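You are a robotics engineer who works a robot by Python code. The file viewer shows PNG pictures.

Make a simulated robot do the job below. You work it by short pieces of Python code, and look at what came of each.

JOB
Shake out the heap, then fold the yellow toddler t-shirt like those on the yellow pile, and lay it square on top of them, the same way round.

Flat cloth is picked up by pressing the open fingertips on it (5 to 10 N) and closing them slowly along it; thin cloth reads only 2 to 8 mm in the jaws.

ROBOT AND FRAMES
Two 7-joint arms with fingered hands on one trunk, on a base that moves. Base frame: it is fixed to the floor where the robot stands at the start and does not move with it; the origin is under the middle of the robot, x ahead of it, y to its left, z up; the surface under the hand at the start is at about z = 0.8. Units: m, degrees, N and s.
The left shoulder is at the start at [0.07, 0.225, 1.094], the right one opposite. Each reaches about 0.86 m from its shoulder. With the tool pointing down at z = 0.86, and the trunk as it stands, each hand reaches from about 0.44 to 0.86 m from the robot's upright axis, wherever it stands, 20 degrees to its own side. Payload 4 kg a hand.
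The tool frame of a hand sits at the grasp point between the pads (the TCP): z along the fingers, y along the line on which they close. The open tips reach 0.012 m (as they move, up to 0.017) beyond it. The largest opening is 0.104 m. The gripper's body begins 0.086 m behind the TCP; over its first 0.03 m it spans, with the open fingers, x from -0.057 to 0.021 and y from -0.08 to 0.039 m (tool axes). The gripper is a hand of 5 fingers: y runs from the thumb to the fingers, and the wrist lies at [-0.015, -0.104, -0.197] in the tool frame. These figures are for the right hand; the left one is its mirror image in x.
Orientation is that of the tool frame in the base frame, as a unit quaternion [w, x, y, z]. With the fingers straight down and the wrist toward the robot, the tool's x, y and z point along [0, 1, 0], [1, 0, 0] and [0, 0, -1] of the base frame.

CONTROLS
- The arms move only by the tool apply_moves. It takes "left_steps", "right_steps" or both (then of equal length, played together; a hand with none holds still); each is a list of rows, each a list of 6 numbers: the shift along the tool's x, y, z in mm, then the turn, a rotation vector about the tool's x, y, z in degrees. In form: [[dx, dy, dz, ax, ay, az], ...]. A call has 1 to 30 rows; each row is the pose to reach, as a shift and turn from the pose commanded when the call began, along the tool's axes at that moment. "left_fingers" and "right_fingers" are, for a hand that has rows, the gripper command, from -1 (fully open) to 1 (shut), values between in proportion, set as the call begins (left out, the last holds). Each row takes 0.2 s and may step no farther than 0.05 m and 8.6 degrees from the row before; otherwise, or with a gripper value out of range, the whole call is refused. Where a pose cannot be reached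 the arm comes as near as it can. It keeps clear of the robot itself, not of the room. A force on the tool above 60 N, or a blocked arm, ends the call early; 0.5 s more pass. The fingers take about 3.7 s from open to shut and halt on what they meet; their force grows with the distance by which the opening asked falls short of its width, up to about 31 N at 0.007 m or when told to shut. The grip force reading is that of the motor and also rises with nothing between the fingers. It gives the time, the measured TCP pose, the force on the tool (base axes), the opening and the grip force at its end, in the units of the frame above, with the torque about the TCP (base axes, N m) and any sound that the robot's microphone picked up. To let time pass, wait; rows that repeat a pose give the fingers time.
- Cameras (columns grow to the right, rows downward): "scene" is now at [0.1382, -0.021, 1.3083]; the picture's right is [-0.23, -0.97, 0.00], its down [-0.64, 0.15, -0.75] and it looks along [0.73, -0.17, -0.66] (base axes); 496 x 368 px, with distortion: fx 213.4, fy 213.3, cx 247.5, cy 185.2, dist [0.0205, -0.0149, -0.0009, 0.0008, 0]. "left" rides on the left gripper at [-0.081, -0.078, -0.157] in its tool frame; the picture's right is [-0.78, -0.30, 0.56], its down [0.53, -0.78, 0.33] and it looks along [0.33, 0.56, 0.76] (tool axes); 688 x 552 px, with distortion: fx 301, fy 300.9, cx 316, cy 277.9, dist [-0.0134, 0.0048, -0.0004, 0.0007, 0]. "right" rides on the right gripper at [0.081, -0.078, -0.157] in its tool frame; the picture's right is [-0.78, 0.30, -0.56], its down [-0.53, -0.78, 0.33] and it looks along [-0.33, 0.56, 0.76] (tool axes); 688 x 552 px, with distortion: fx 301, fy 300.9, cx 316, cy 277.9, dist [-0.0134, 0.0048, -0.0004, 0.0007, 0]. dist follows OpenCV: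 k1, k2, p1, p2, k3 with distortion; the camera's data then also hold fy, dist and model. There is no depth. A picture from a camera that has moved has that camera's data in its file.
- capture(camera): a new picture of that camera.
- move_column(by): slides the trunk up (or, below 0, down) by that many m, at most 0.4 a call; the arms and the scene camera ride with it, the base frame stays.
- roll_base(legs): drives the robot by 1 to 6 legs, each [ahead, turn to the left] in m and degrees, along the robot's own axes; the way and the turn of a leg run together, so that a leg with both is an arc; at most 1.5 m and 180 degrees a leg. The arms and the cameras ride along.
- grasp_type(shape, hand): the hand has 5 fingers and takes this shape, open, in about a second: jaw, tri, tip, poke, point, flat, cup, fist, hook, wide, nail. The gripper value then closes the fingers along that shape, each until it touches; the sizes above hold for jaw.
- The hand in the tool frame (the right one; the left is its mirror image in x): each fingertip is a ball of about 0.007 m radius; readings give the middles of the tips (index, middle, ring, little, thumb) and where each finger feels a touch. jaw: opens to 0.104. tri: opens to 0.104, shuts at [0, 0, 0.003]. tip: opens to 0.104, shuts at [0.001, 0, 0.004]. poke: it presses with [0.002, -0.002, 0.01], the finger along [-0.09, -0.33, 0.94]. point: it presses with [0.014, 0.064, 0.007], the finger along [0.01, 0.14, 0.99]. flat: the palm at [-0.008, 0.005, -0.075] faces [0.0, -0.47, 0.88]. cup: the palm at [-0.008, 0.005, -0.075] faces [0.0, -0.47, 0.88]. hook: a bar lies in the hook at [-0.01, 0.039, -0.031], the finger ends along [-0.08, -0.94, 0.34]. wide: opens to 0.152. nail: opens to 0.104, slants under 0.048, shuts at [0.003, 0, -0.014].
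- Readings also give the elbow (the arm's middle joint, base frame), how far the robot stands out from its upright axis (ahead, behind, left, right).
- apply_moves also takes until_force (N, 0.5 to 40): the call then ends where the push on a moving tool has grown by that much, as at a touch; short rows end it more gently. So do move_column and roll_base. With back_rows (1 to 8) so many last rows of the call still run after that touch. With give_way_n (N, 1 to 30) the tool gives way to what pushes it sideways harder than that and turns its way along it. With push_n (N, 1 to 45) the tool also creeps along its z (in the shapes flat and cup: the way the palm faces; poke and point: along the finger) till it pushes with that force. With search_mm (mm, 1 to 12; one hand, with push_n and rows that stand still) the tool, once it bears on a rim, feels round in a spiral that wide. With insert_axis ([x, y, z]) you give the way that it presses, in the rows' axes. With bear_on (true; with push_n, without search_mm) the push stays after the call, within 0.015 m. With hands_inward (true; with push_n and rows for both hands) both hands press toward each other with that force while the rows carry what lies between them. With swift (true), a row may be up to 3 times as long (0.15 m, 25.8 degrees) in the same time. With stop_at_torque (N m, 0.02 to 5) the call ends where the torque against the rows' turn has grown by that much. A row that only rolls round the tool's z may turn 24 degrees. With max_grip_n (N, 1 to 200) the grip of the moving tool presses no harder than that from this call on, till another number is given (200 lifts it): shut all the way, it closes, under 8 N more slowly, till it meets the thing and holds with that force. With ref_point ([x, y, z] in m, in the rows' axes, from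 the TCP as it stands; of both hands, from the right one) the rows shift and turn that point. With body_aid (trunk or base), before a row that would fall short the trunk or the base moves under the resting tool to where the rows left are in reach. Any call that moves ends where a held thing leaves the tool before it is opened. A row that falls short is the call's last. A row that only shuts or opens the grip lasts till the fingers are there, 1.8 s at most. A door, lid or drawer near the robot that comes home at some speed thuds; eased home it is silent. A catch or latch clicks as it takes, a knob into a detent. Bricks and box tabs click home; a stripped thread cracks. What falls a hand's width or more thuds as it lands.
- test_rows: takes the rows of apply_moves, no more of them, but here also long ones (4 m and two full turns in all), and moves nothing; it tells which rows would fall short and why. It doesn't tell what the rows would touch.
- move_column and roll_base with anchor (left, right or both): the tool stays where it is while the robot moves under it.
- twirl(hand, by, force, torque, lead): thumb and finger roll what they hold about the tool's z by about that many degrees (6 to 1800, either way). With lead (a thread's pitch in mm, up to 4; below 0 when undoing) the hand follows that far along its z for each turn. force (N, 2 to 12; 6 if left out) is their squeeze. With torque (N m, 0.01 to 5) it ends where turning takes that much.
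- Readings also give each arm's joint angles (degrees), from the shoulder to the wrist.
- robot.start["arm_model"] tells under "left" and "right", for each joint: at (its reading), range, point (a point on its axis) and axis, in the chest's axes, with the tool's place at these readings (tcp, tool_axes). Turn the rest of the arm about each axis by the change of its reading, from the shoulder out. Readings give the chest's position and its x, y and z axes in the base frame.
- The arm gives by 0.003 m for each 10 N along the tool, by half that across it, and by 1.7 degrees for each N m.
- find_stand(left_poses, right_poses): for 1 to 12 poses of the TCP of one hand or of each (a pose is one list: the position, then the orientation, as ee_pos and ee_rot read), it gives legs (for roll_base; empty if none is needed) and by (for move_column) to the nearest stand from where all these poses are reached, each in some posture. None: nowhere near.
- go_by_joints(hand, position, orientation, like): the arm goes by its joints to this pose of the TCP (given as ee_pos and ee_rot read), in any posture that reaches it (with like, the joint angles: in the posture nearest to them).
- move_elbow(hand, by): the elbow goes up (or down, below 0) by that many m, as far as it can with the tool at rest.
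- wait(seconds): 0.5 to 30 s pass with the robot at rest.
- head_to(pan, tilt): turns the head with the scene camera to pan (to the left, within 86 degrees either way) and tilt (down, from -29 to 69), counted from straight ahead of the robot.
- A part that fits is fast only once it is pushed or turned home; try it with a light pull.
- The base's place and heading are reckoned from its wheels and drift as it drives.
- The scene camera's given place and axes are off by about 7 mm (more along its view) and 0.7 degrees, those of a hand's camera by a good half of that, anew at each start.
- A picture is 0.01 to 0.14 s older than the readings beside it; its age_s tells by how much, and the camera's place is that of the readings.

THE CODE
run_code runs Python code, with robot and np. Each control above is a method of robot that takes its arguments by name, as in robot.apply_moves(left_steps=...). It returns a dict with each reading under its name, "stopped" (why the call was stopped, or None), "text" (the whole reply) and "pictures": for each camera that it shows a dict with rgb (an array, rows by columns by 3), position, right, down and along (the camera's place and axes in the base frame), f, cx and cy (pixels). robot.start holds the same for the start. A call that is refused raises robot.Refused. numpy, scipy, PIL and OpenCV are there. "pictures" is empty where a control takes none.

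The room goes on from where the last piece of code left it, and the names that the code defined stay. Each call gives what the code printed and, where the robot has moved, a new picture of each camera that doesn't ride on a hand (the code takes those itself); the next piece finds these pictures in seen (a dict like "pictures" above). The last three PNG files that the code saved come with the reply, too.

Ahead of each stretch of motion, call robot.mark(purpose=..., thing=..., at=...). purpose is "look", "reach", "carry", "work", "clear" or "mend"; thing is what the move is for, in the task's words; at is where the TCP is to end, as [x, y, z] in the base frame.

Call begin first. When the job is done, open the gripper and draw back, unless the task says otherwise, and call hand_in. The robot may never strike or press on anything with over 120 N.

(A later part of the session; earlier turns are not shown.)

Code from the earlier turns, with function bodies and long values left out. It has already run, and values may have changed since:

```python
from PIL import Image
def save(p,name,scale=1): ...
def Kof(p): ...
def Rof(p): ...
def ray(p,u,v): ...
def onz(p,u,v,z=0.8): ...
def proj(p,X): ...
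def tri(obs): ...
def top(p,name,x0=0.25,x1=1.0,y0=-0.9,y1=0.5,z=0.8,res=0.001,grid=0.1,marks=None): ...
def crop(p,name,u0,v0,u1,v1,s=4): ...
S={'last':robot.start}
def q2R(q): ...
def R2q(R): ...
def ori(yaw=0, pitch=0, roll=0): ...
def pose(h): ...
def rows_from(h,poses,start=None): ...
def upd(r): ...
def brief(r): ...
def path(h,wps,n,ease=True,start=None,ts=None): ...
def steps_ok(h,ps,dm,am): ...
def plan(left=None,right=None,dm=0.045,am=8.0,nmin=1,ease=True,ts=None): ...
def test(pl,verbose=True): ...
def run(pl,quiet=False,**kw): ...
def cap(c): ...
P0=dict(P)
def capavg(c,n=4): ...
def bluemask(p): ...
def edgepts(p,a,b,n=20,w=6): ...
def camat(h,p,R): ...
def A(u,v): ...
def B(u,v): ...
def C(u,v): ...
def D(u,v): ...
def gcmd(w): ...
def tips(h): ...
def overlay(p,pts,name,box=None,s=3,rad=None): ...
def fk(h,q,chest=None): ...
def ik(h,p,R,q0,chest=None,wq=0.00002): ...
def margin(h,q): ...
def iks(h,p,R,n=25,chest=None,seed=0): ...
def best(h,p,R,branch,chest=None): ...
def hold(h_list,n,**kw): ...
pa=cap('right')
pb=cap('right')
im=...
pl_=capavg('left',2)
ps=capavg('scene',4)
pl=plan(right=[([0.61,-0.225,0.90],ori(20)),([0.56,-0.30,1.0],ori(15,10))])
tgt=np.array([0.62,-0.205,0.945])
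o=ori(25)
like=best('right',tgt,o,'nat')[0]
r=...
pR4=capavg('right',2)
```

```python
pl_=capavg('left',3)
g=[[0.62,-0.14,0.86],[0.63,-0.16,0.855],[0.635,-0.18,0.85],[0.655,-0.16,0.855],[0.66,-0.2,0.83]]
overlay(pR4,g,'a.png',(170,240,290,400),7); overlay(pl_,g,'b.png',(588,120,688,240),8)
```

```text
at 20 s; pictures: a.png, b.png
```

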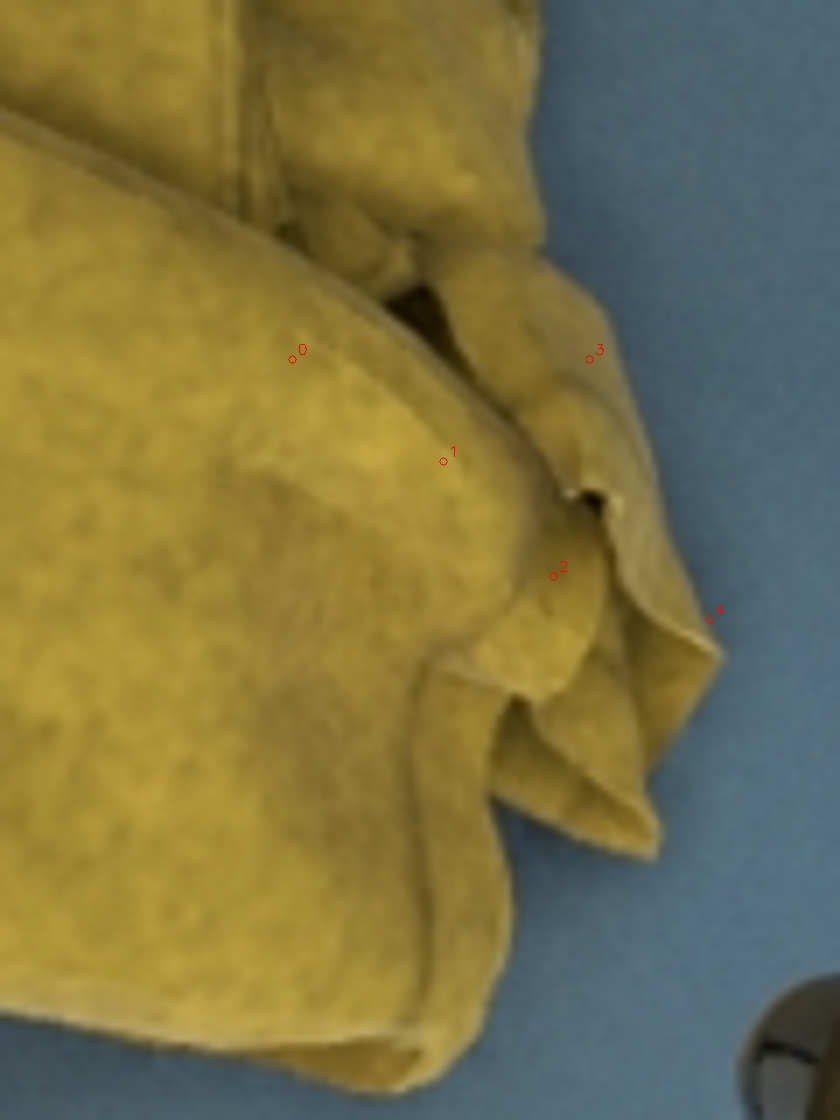

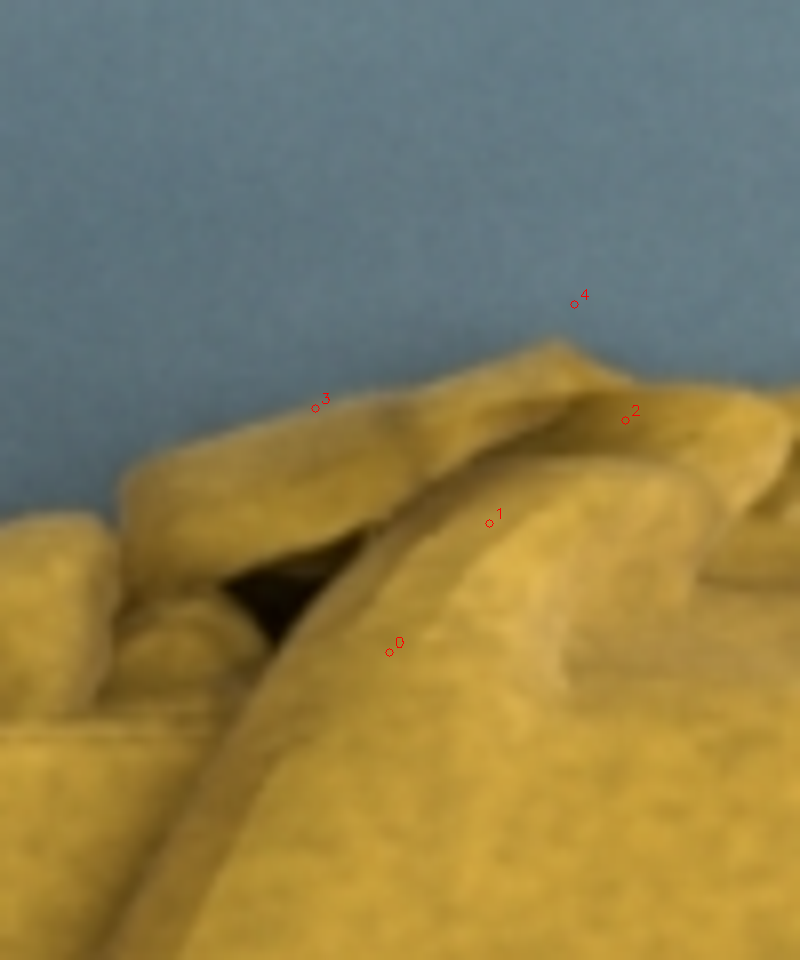

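```python
tgt=[0.630,-0.166,0.830]
robot.mark(purpose='reach',thing='yellow t-shirt',at=tgt)
pl=plan(right=[([0.629,-0.168,0.885],ori(22)),(tgt,ori(22))],dm=0.022)
run(pl,right_fingers=gcmd(0.052),quiet=True)
pa=cap('right')
r=hold(['right'],3,right_fingers=1); brief(r); print(r['right_fingertips'])
pb=cap('right')
def side(ps,box,s,name):
    im=np.hstack([np.array(Image.fromarray(p['rgb']).crop(box).resize((int((box[2]-box[0])*s),int((box[3]-box[1])*s)),Image.BICUBIC)) for p in ps]); Image.fromarray(im).save(name)
side([pa,pb],(180,190,440,450),3,'a.png')
```

```text
t 24.8 stopped None
  left [0.5678, 0.1286, 1.0803] [-0.001, 0.707, 0.708, -0.001] F [1.3, 0.0, 0.3] w 0.1036 g 0.1 elb [0.344, 0.401, 1.151] j [100.6, 35.4, -70.5, 100.0, 69.6, -96.9, 59.8]
  right [0.6302, -0.1658, 0.8309] [-0.002, 0.557, 0.83, 0.003] F [-0.9, -0.1, 1.5] w 0.0 g 31.1 elb [0.315, -0.435, 1.02] j [72.3, 42.8, -75.8, 92.0, 60.1, -58.9, 29.6]
  * right joints allow a turn about the tool's z of: [150.0, -100.0]
[[0.0061, 0.0046, 0.0051], [-0.0125, 0.0048, 0.0059], [-0.0281, -0.0004, -0.0005], [-0.0429, 0.0016, -0.012], [-0.0005, -0.0109, 0.0041]]
at 25 s; pictures: scene, a.png
```

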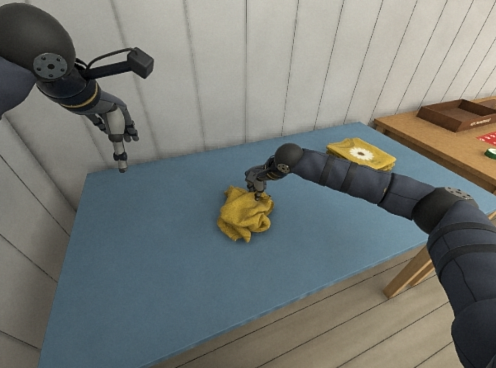

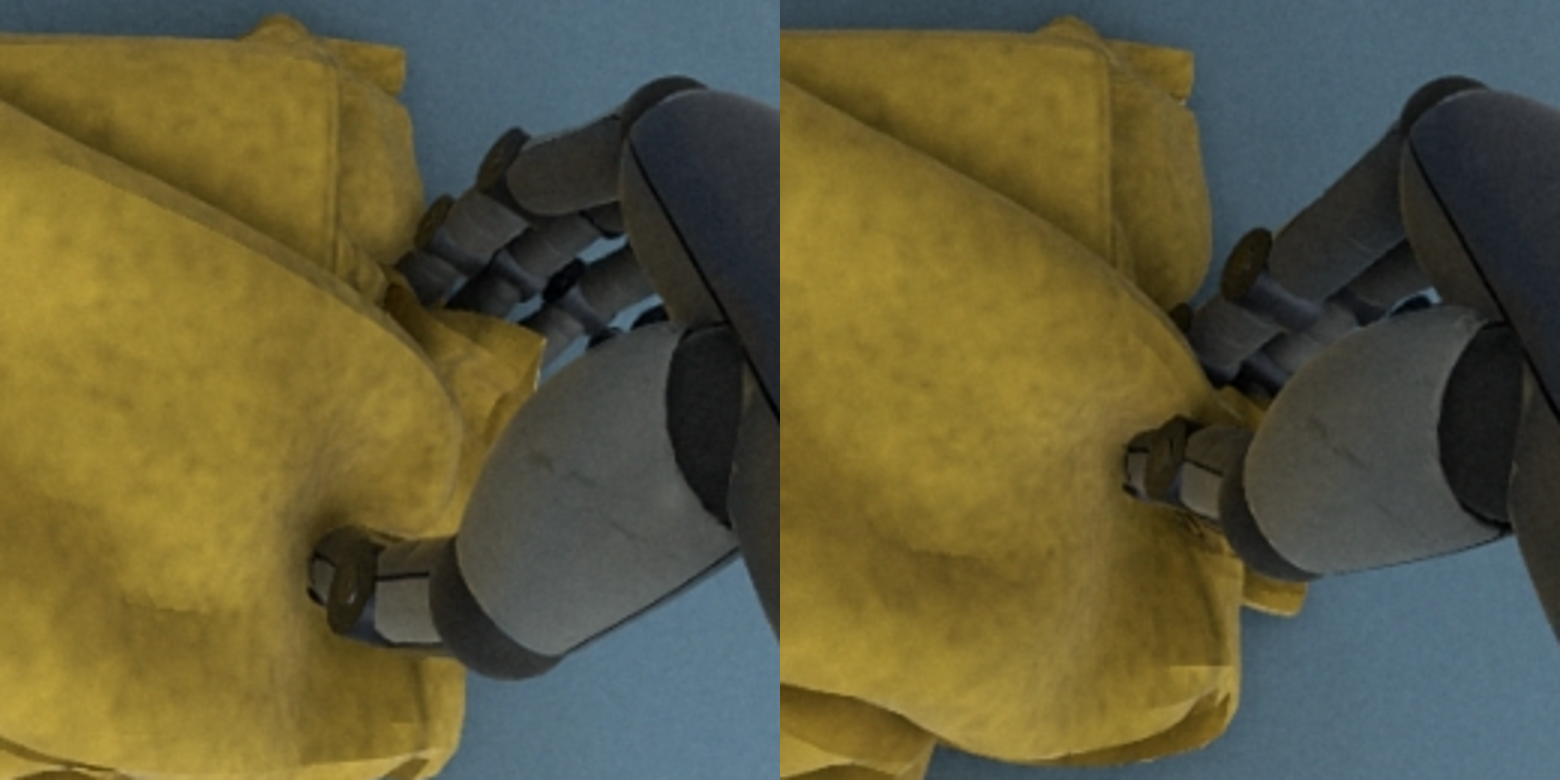

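```python
tgt=[0.60,-0.10,1.36]
pl=plan(right=[([0.625,-0.15,0.98],ori(22,5)),(tgt,ori(25,45))],dm=0.035)
if test(pl):
    robot.mark(purpose='work',thing='yellow t-shirt',at=tgt)
    r=run(pl); print(r['right_fingertips'])
    pr=cap('right'); pl_=cap('left'); ps=cap('scene')
    save(pr,'a.png',1.5); save(pl_,'b.png',1.5); save(ps,'c.png',2.5)
```

```text
19 rows: every row is in reach
right fingertips at the last pose, as now bent (base frame): [[0.604, -0.089, 1.359], [0.612, -0.108, 1.359], [0.612, -0.123, 1.359], [0.612, -0.14, 1.369], [0.596, -0.099, 1.349]]
t 29.3 stopped None
  left [0.5679, 0.1285, 1.0802] [-0.001, 0.707, 0.708, -0.001] F [-0.1, 1.5, -0.2] w 0.1036 g 0.1 elb [0.344, 0.401, 1.151] j [100.4, 35.4, -70.6, 100.1, 69.5, -96.8, 59.9]
  right [0.6, -0.0975, 1.3593] [0.207, 0.497, 0.78, 0.32] F [1.3, -0.1, -1.8] w 0.0 g 31.3 elb [0.329, -0.4, 1.203] j [110.3, 34.8, -54.5, 91.0, 63.0, -67.6, 34.2]
  * right joints allow a turn about the tool's z of: [140.0, -100.0]
[[0.0078, 0.0067, 0.0048], [-0.0116, 0.0066, 0.0072], [-0.0281, -0.0004, -0.0005], [-0.0429, 0.0016, -0.012], [0.0007, -0.0076, 0.0038]]
at 30 s; pictures: scene, a.png, b.png, c.png
```

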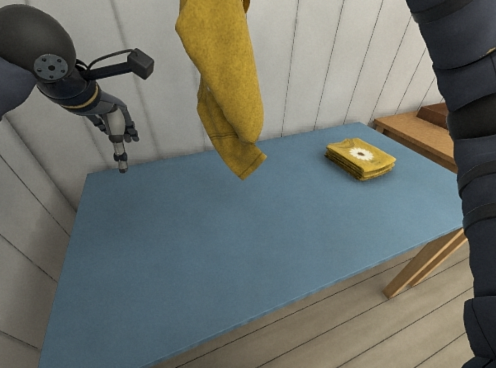

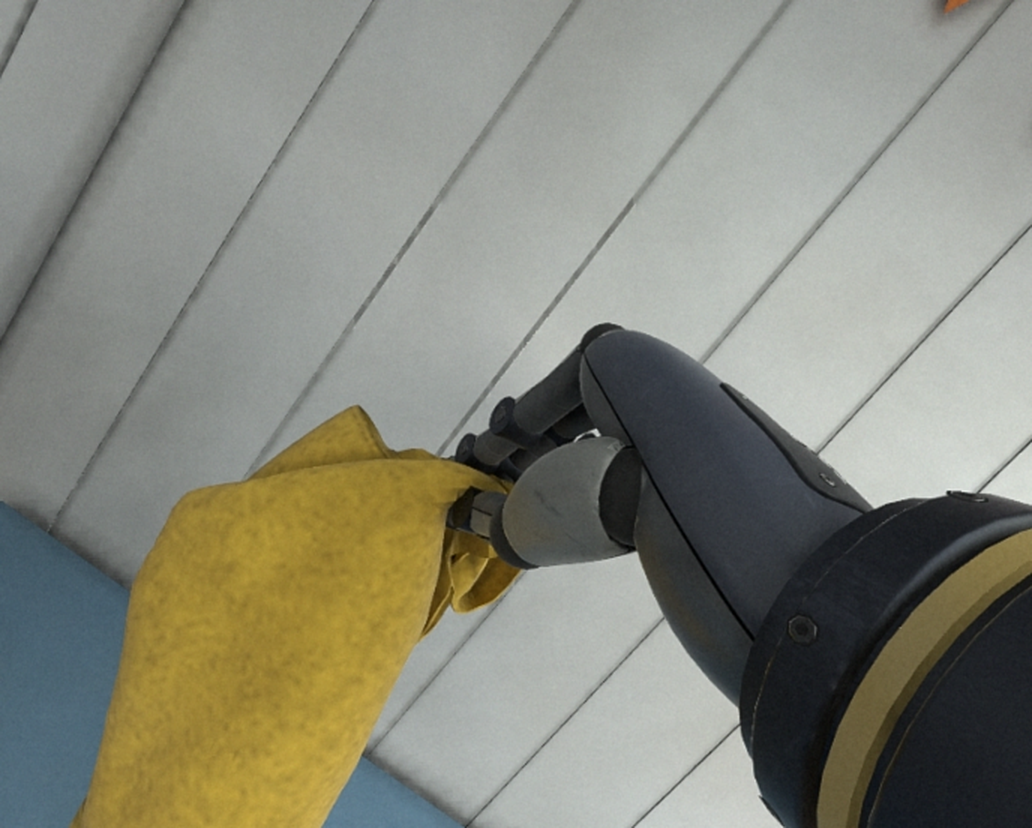

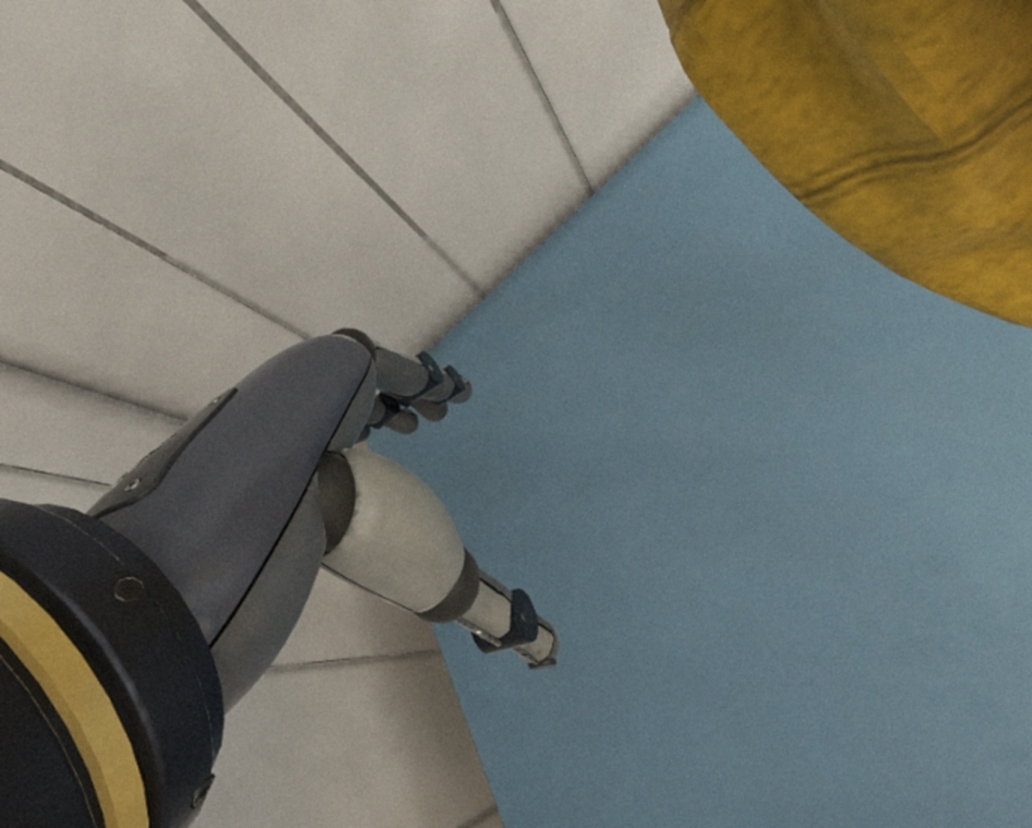

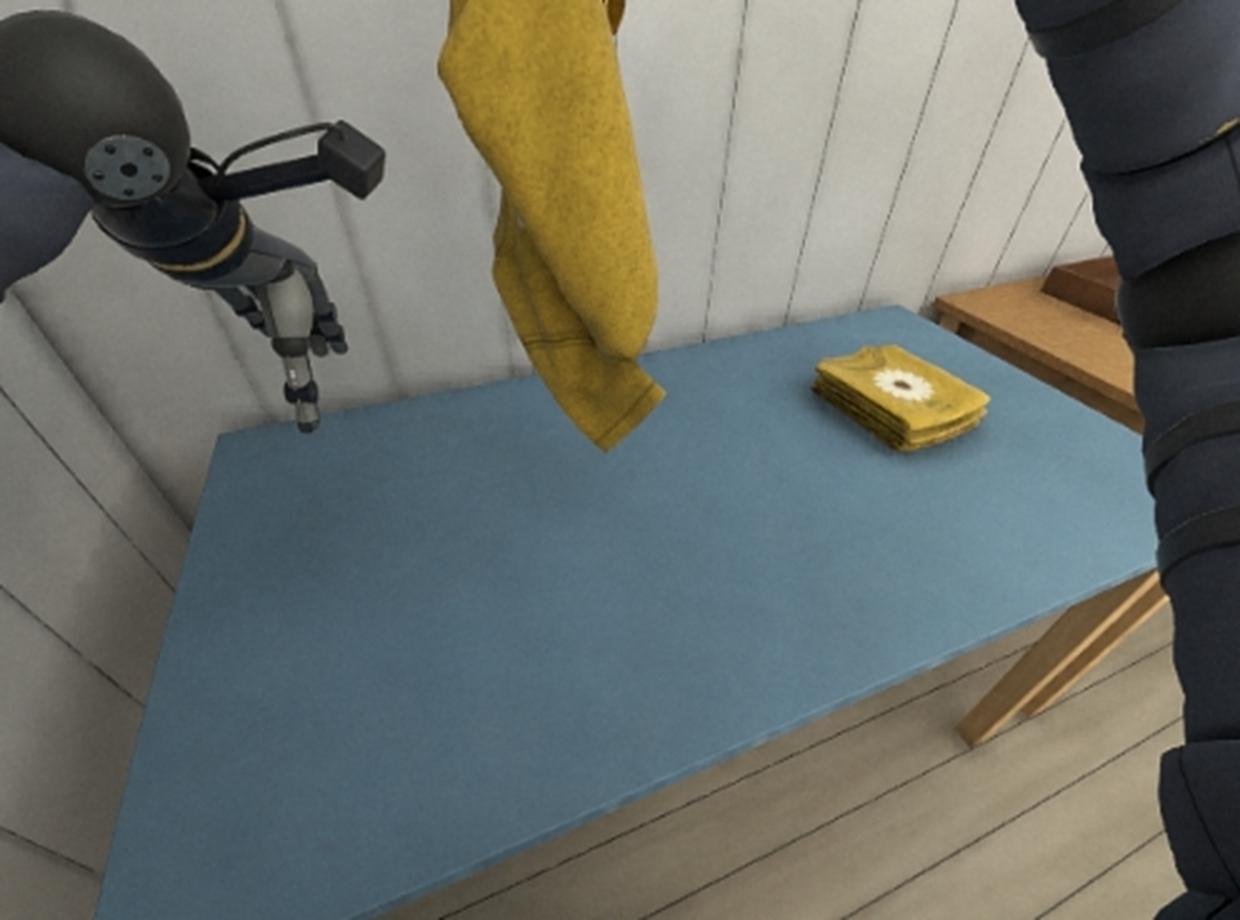

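```python
robot.mark(purpose='look',thing='yellow t-shirt',at=[0.60,-0.10,1.36])
r=upd(robot.head_to(pan=-8,tilt=20))
ps=capavg('scene',5); crop(ps,'a.png',140,30,380,300,4)
pr=capavg('right',2); crop(pr,'b.png',20,230,400,552,3)
```

```text
at 31 s; pictures: scene, a.png, b.png
```

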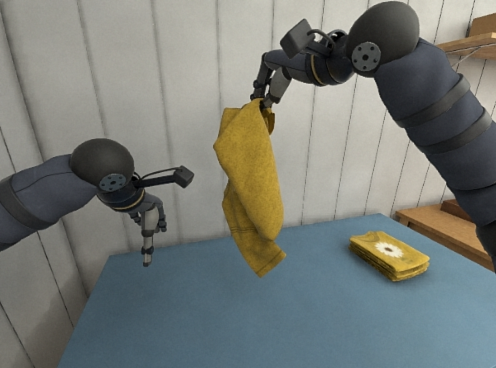

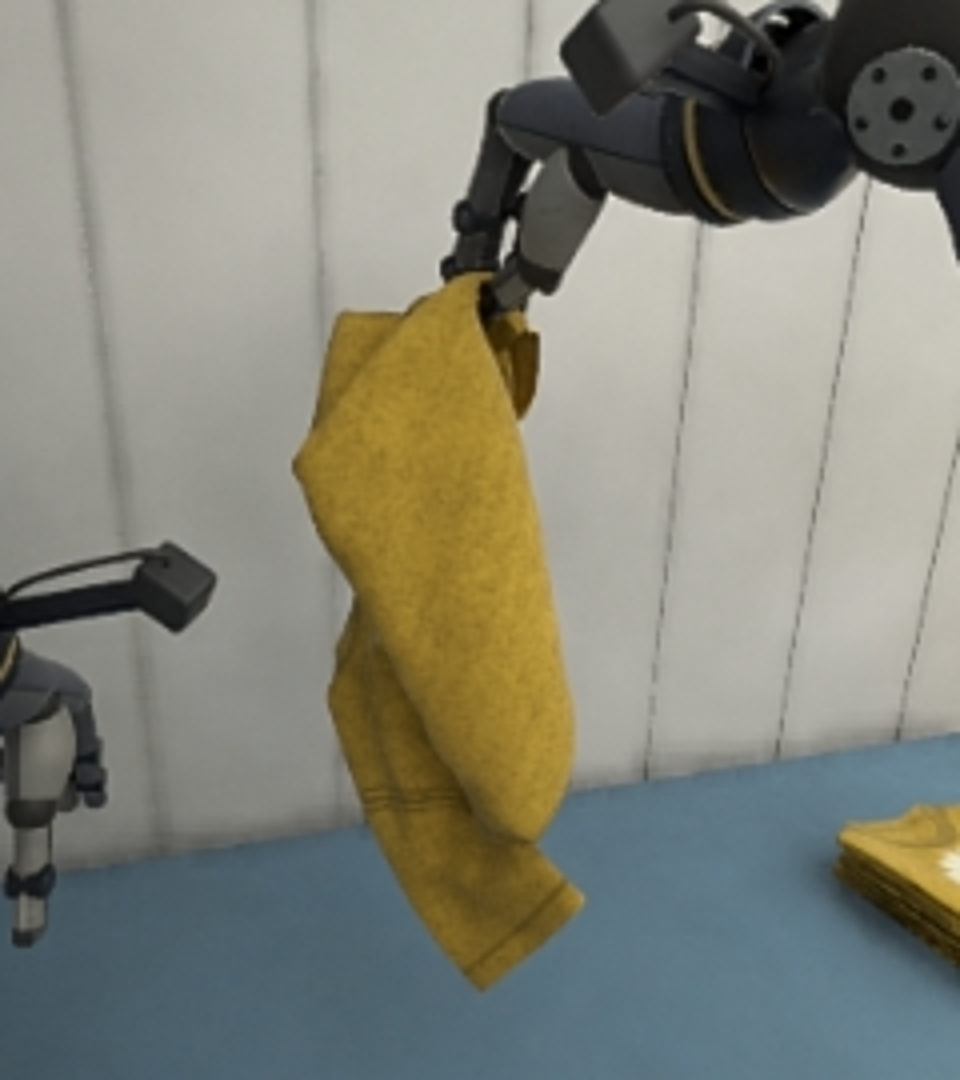

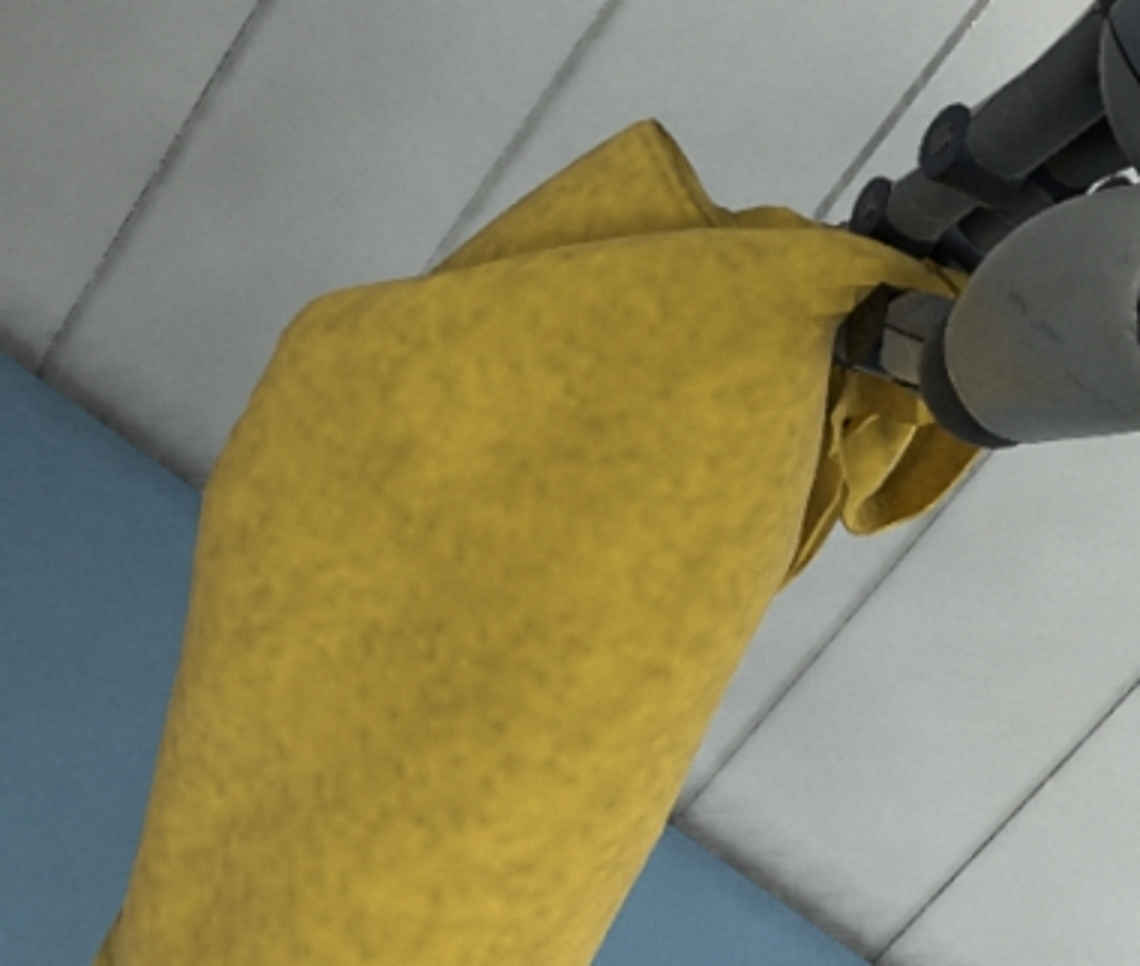

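```python
pl_=capavg('left',2); pS2=ps; pL2=pl_
def bright(p,g=0.7):
    q=dict(p); q['rgb']=(255*(p['rgb']/255.)**g).astype(np.uint8); return q
crop(bright(pl_),'a.png',400,0,688,260,4); crop(bright(ps),'b.png',205,160,300,290,8)
print(tri([(ps,140+365/4,30+797/4),(pl_,800/1.5,197/1.5)]))
```

```text
(array([ 0.6186643 , -0.03911691,  1.05727623]), [0.0010581000692810295, 0.0010581000692810093])
at 31 s; pictures: a.png, b.png
```

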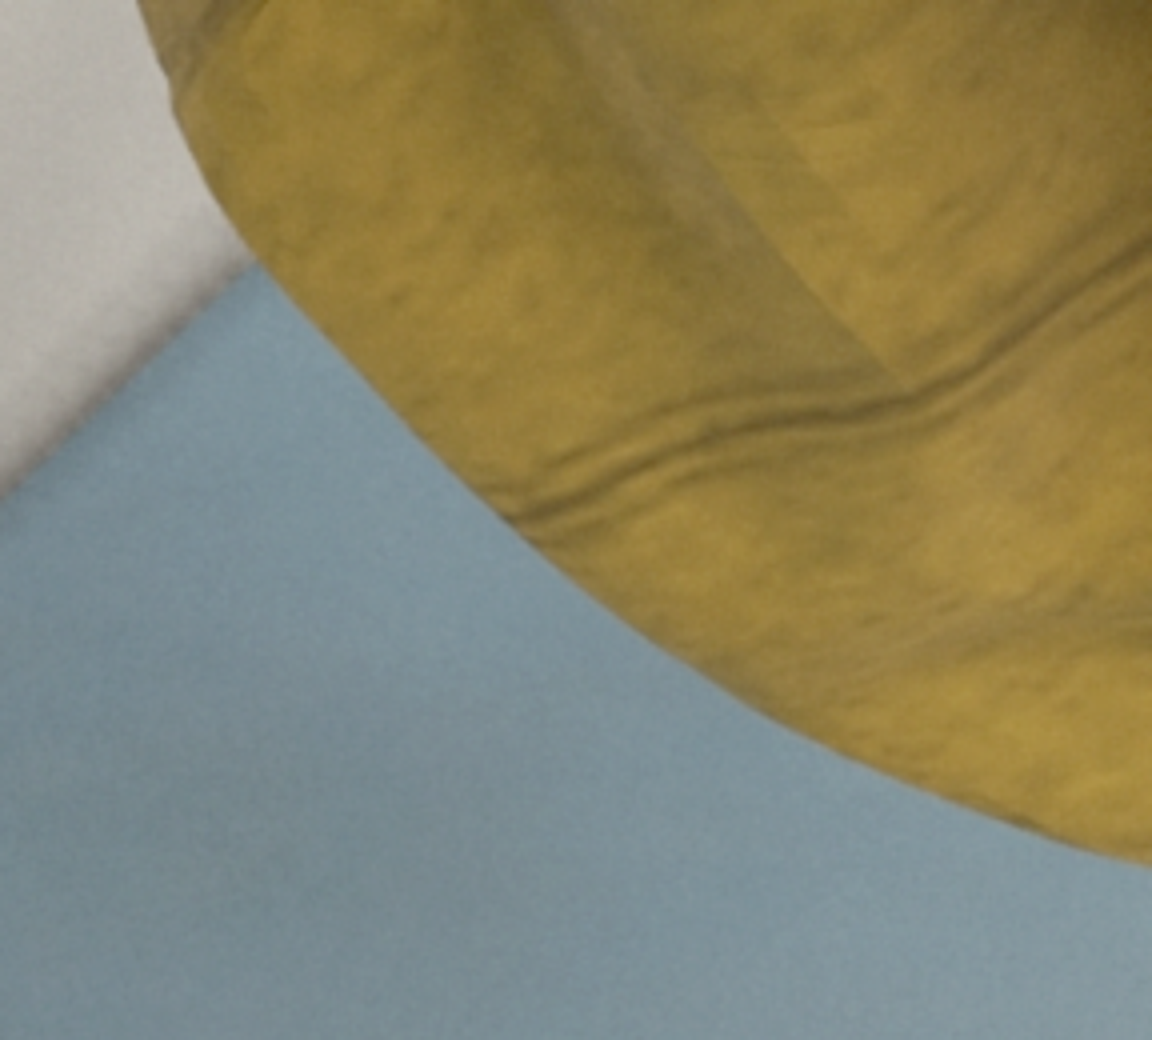

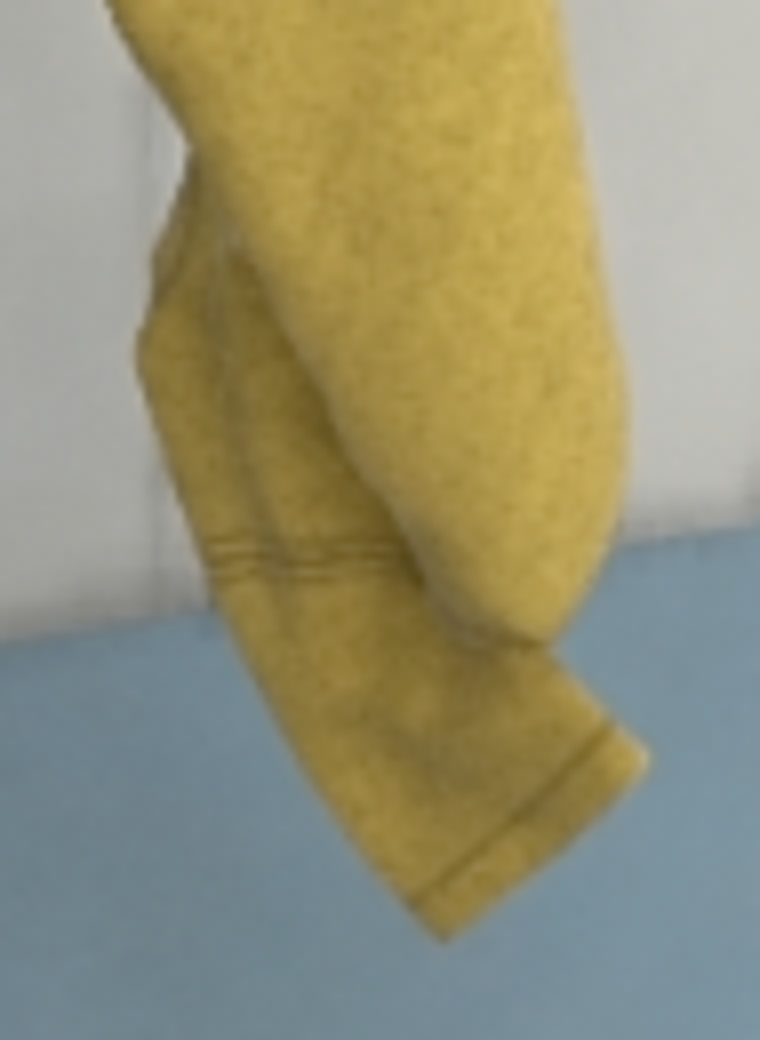

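```python
def match_curve(pa,uv,pb,curve):
    curve=np.array(curve,float); best_=None
    for i in range(len(curve)-1):
        for t in np.linspace(0,1,40):
            q=curve[i]+t*(curve[i+1]-curve[i]); X,e=tri([(pa,*uv),(pb,*q)])
            if best_ is None or e[0]<best_[1]: best_=(X,e[0],q)
    return best_
Lc=lambda u,v:(400+u/4,v/4); Sc=lambda u,v:(205+u/8,160+v/8)
seam=[Sc(200,560),Sc(300,560),Sc(420,556),Sc(500,550)]
for q in [(520,523),(700,440),(905,400),(1145,245)]: print('seam',match_curve(pL2,Lc(*q),pS2,seam)[:2])
edge=[Sc(138,350),Sc(208,565),Sc(300,770),Sc(443,940)]
for q in [(172,105),(300,310),(520,523),(800,730),(1140,860)]: print('edge',match_curve(pL2,Lc(*q),pS2,edge)[:2])
```

```text
seam (array([ 0.62784405, -0.04380776,  1.04816889]), 1.6355855364257223e-05)
seam (array([ 0.61948889, -0.06438674,  1.05141697]), 0.00010975682217517328)
seam (array([ 0.59731141, -0.07109537,  1.06494865]), 0.00014535454583228775)
seam (array([ 0.59856124, -0.09785827,  1.06283616]), 6.541666874012129e-05)
edge (array([ 0.66511248, -0.02204501,  1.11377846]), 0.006938639663983339)
edge (array([ 0.64022449, -0.02330379,  1.10078116]), 1.4365551821739623e-05)
edge (array([ 0.61359309, -0.03436075,  1.06772828]), 8.707641579638225e-06)
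edge (array([ 0.57984302, -0.05072811,  1.03372484]), 2.784407714997651e-05)
edge (array([ 0.53809123, -0.05218553,  1.04987603]), 7.383304447378456e-05)
at 31 s; pictures: none, as the robot has not moved
```

```python
oL=ori(-10,0,-85)
print(oL.as_matrix().round(2))
tgt=np.array([0.630,0.025,1.068])
print(best('left',tgt,oL,'nat'))
pl=plan(left=[([0.61,0.09,1.07],ori(-6,0,-55)),(tgt,oL)])
if test(pl):
    robot.mark(purpose='reach',thing='yellow t-shirt',at=[float(v) for v in tgt])
    run(pl,left_fingers=gcmd(0.075))
    pL3=capavg('left',2); pS3=capavg('scene',3)
    overlay(bright(pL3),np.r_[tips('left'),[[0.622,-0.04,1.055]]],'a.png',None,2)
```

```text
[[ 0.02  0.98 -0.17]
 [ 0.09 -0.17 -0.98]
 [-1.    0.   -0.09]]
(array([ 48.,  19., -20.,  87.,  87., -55.,  48.]), 0.0, 42)
14 rows: every row is in reach
left fingertips at the last pose, as now bent (base frame): [[0.686, 0.012, 1.074], [0.687, 0.012, 1.057], [0.689, 0.017, 1.041], [0.69, 0.038, 1.027], [0.571, 0.033, 1.068]]
t 33.2 stopped stopped in row 5 (left hand): the arm was blocked; the commanded pose is now the measured one
  left [0.5818, 0.1056, 1.0747] [0.079, 0.714, 0.689, -0.093] F [0.3, 1.0, -0.4] w 0.0367 g 25.8 elb [0.342, 0.411, 1.123] j [94.3, 37.5, -65.0, 98.7, 72.8, -87.1, 61.1]
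  right [0.6018, -0.0995, 1.3581] [0.207, 0.498, 0.779, 0.32] F [1.4, 1.0, -0.4] w 0.0 g 31.1 elb [0.329, -0.401, 1.202] j [110.2, 34.9, -54.5, 91.1, 63.0, -67.6, 34.1]
  * left joints allow a turn about the tool's z of: [130.0, -120.0]
  * the left forearm leant on something, up to 60 N
  * hardest press of base, trunk or arm so far: 59 N
  * stops so far: 1
  * stopped in row 5 (left hand): the arm was blocked; the commanded pose is now the measured one
at 34 s; hardest press of base, trunk or arm so far: 59 N; pictures: scene, a.png
```

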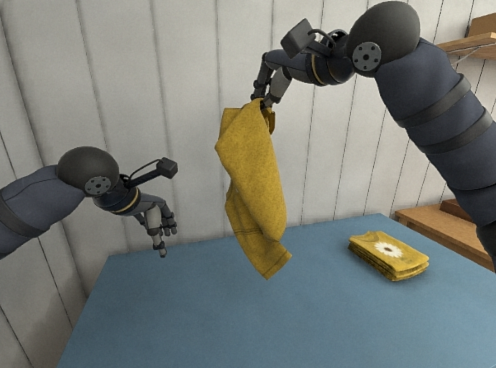

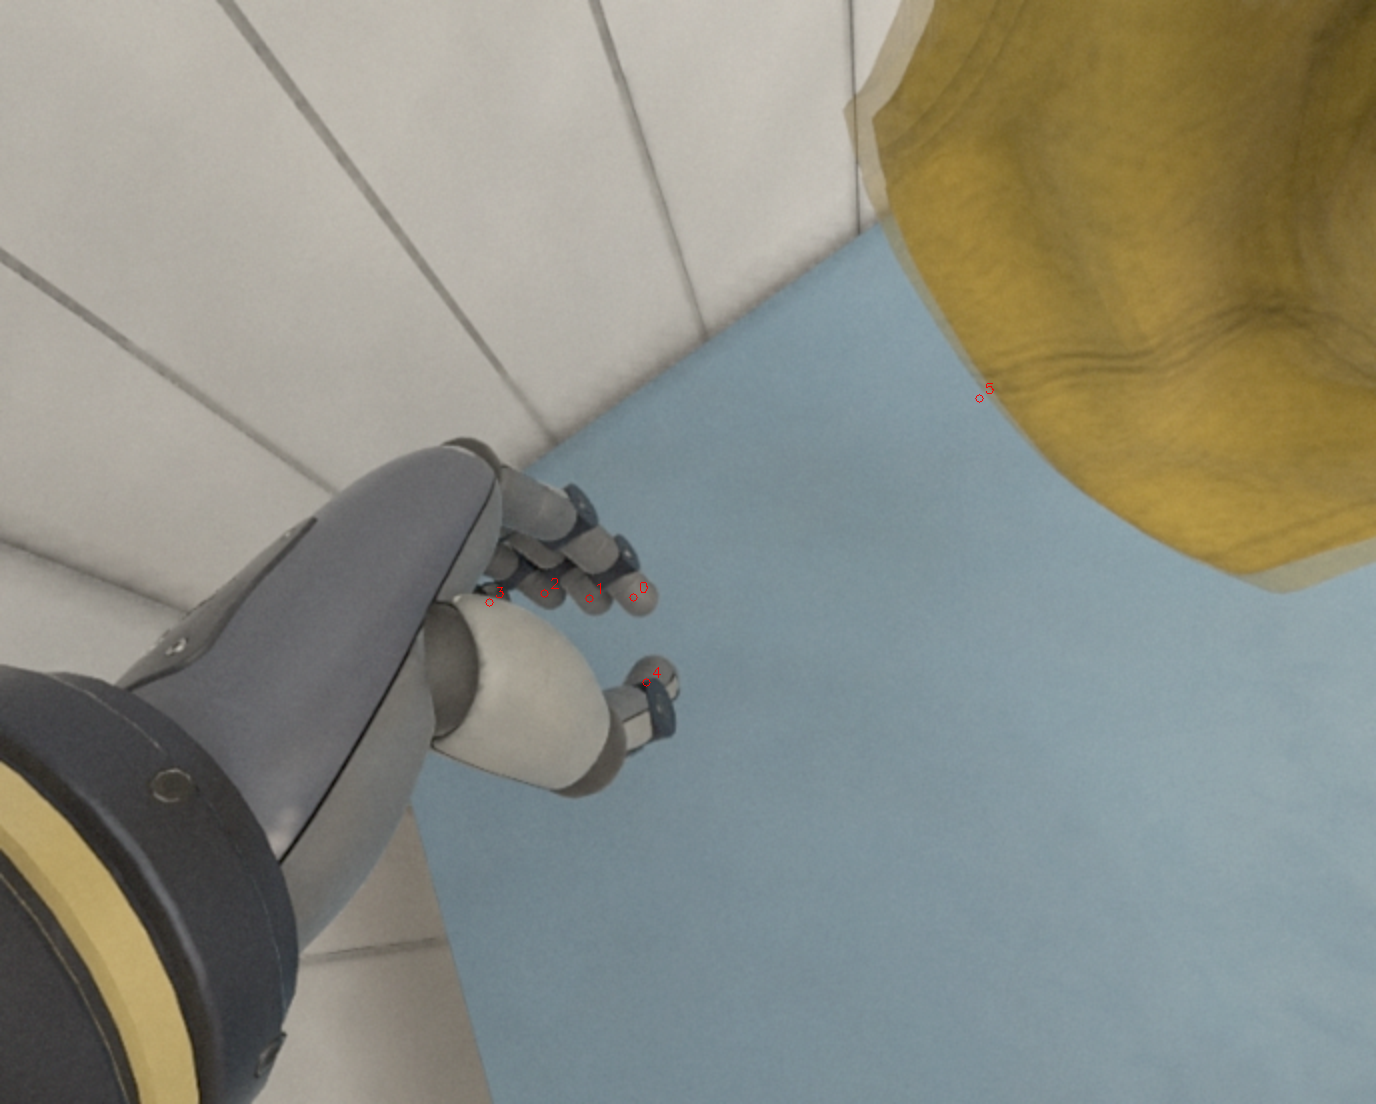

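```python
robot.mark(purpose='look',thing='floor beside the table',at=[0.60,-0.10,1.36])
r=upd(robot.head_to(pan=-80,tilt=45)); brief(r); print(r['stands out'],r['robot x, y, heading'],r['left_fingertips'])
ps=cap('scene'); save(ps,'a.png',2.5)
# left wall from the start pictures
crop(bright(P0['scene']),'b.png',0,60,160,368,3)
```

```text
t 35.7 stopped None
  left [0.5809, 0.1051, 1.0754] [0.079, 0.715, 0.689, -0.093] F [0.1, 0.9, 0.2] w 0.0759 g 0.1 elb [0.343, 0.411, 1.123] j [94.3, 37.5, -65.0, 98.7, 72.8, -87.1, 61.2]
  right [0.6002, -0.0997, 1.3589] [0.207, 0.498, 0.779, 0.32] F [1.6, 1.0, -0.7] w 0.0 g 31.1 elb [0.328, -0.401, 1.202] j [110.2, 34.9, -54.4, 91.1, 63.0, -67.6, 34.1]
  * hardest press of base, trunk or arm so far: 59 N
  * stops so far: 1
[0.65, 0.27, 0.49, 0.48] [0.0008, -0.0005, -0.4] [[-0.0065, 0.0442, 0.0045], [0.0106, 0.0456, 0.0032], [0.0268, 0.0448, -0.0003], [0.042, 0.043, -0.0131], [0.0002, -0.0448, 0.0034]]
at 36 s; hardest press of base, trunk or arm so far: 59 N; pictures: scene, a.png, b.png
```

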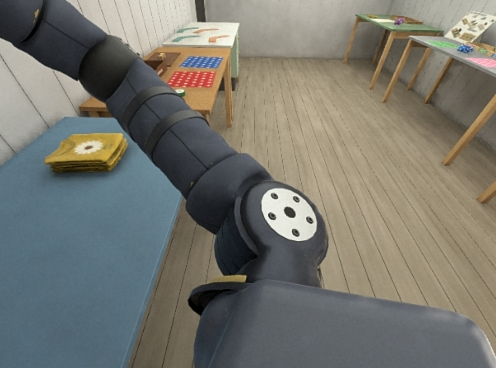

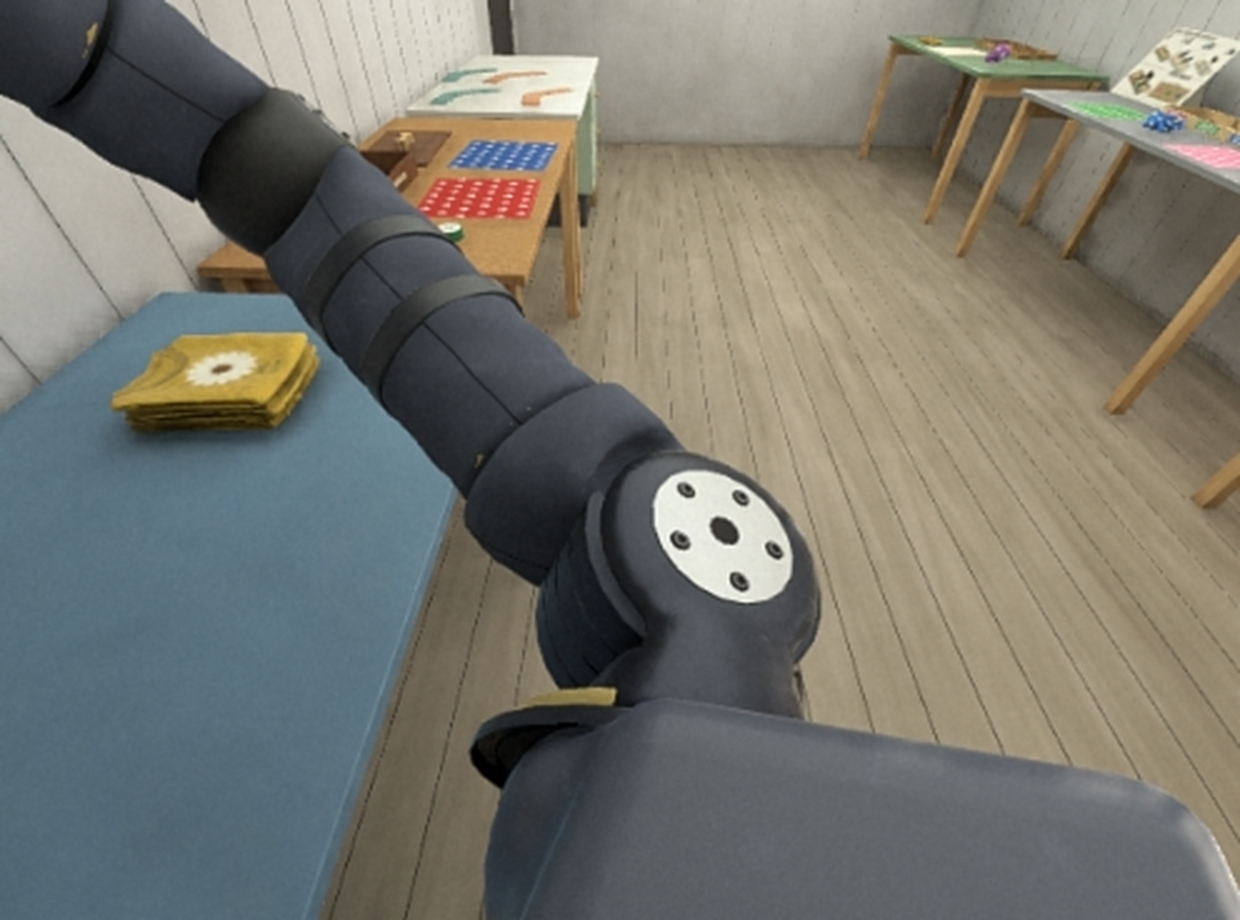

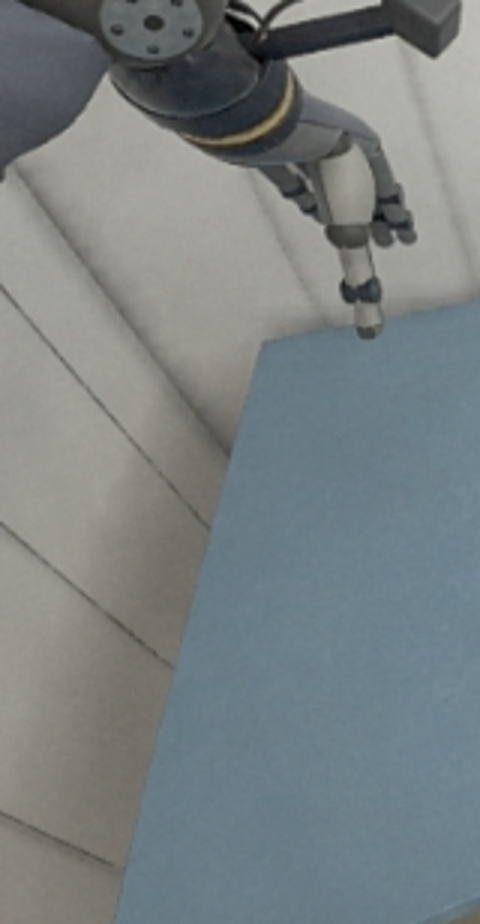

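```python
TA=8.1; U=np.array([np.cos(np.radians(TA)),np.sin(np.radians(TA)),0]);V=np.array([-U[1],U[0],0])
def bear(p,u,v):
    d=ray(p,u,v); return np.array(p['position'])[:2],d[:2]/np.linalg.norm(d[:2])
def inter(a,b):
    t=np.linalg.solve(np.c_[a[1],-b[1]],b[0]-a[0]); X=a[0]+t[0]*a[1]; return X,X@U[:2],X@V[:2]
sl={'corner':(200/3,60+420/3),'l1':(180/3,60+492/3),'l2':(140/3,60+637/3),'l3':(80/3,60+850/3)}
ll={'corner':(100/1.5,393/1.5),'l1':(60/1.5,476/1.5),'l2':(380/1.5,657/1.5),'l3':(485/1.5,813/1.5)}
for k in sl: print(k,inter(bear(P0['scene'],*sl[k]),bear(P0['left'],*ll[k])))
for u,v in [(1115/2.5,412/2.5),(1205/2.5,503/2.5),(575/2.5,317/2.5)]: print(onz(ps,u,v,0))
```

```text
corner (array([0.97652928, 0.60044837]), np.float64(1.0513910026310584), np.float64(0.4568639084994302))
l1 (array([0.82388993, 0.56695184]), np.float64(0.8955547315249905), np.float64(0.4452086241006356))
l2 (array([0.61282582, 0.52919472]), np.float64(0.6812762488381781), np.float64(0.4375673809671494))
l3 (array([0.40865251, 0.49966833]), np.float64(0.47497953151092054), np.float64(0.43710382756538224))
[-1.51452356 -1.96345925  0.        ]
[-1.58832792 -1.51391892  0.        ]
[ 0.66334766 -2.30616739  0.        ]
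at 36 s; hardest press of base, trunk or arm so far: 59 N; pictures: none, as the robot has not moved
```

```python
def Tb(u,v,z): return U*u+V*v+np.array([0,0,z])
robot.mark(purpose='mend',thing='room for the left arm',at=[float(x) for x in Tb(0.60,-0.43,1.36)])
r=upd(robot.roll_base(legs=[[0,-81.5],[0.33,0],[0,90]])); brief(r); print(r['robot x, y, heading'],r['stands out'],r['right_fingertips'])
r=upd(robot.head_to(pan=-5,tilt=25))
ps=cap('scene'); save(ps,'a.png',2.5); pl_=cap('left'); save(bright(pl_),'b.png',1.5)
```

```text
t 45.6 stopped None
  left [0.6031, -0.1276, 1.0749] [0.086, 0.658, 0.743, -0.086] F [1.1, 0.3, 0.5] w 0.0759 g 0.0 elb [0.32, 0.137, 1.122] j [94.1, 37.4, -64.9, 98.6, 72.7, -87.1, 61.1]
  right [0.6534, -0.3273, 1.3584] [0.183, 0.435, 0.816, 0.335] F [1.0, -0.1, -0.3] w 0.0 g 31.1 elb [0.432, -0.667, 1.201] j [110.1, 34.9, -54.3, 91.3, 62.9, -67.7, 34.1]
  * hardest press of base, trunk or arm so far: 59 N
  * stops so far: 1
[0.0443, -0.3157, 9.0] [0.65, 0.27, 0.49, 0.48] [[0.0087, 0.0059, 0.0053], [-0.0124, 0.0052, 0.0057], [-0.0281, -0.0004, -0.0005], [-0.0429, 0.0016, -0.012], [0.0, -0.0083, 0.0029]]
at 49 s; hardest press of base, trunk or arm so far: 59 N; pictures: scene, a.png, b.png
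```

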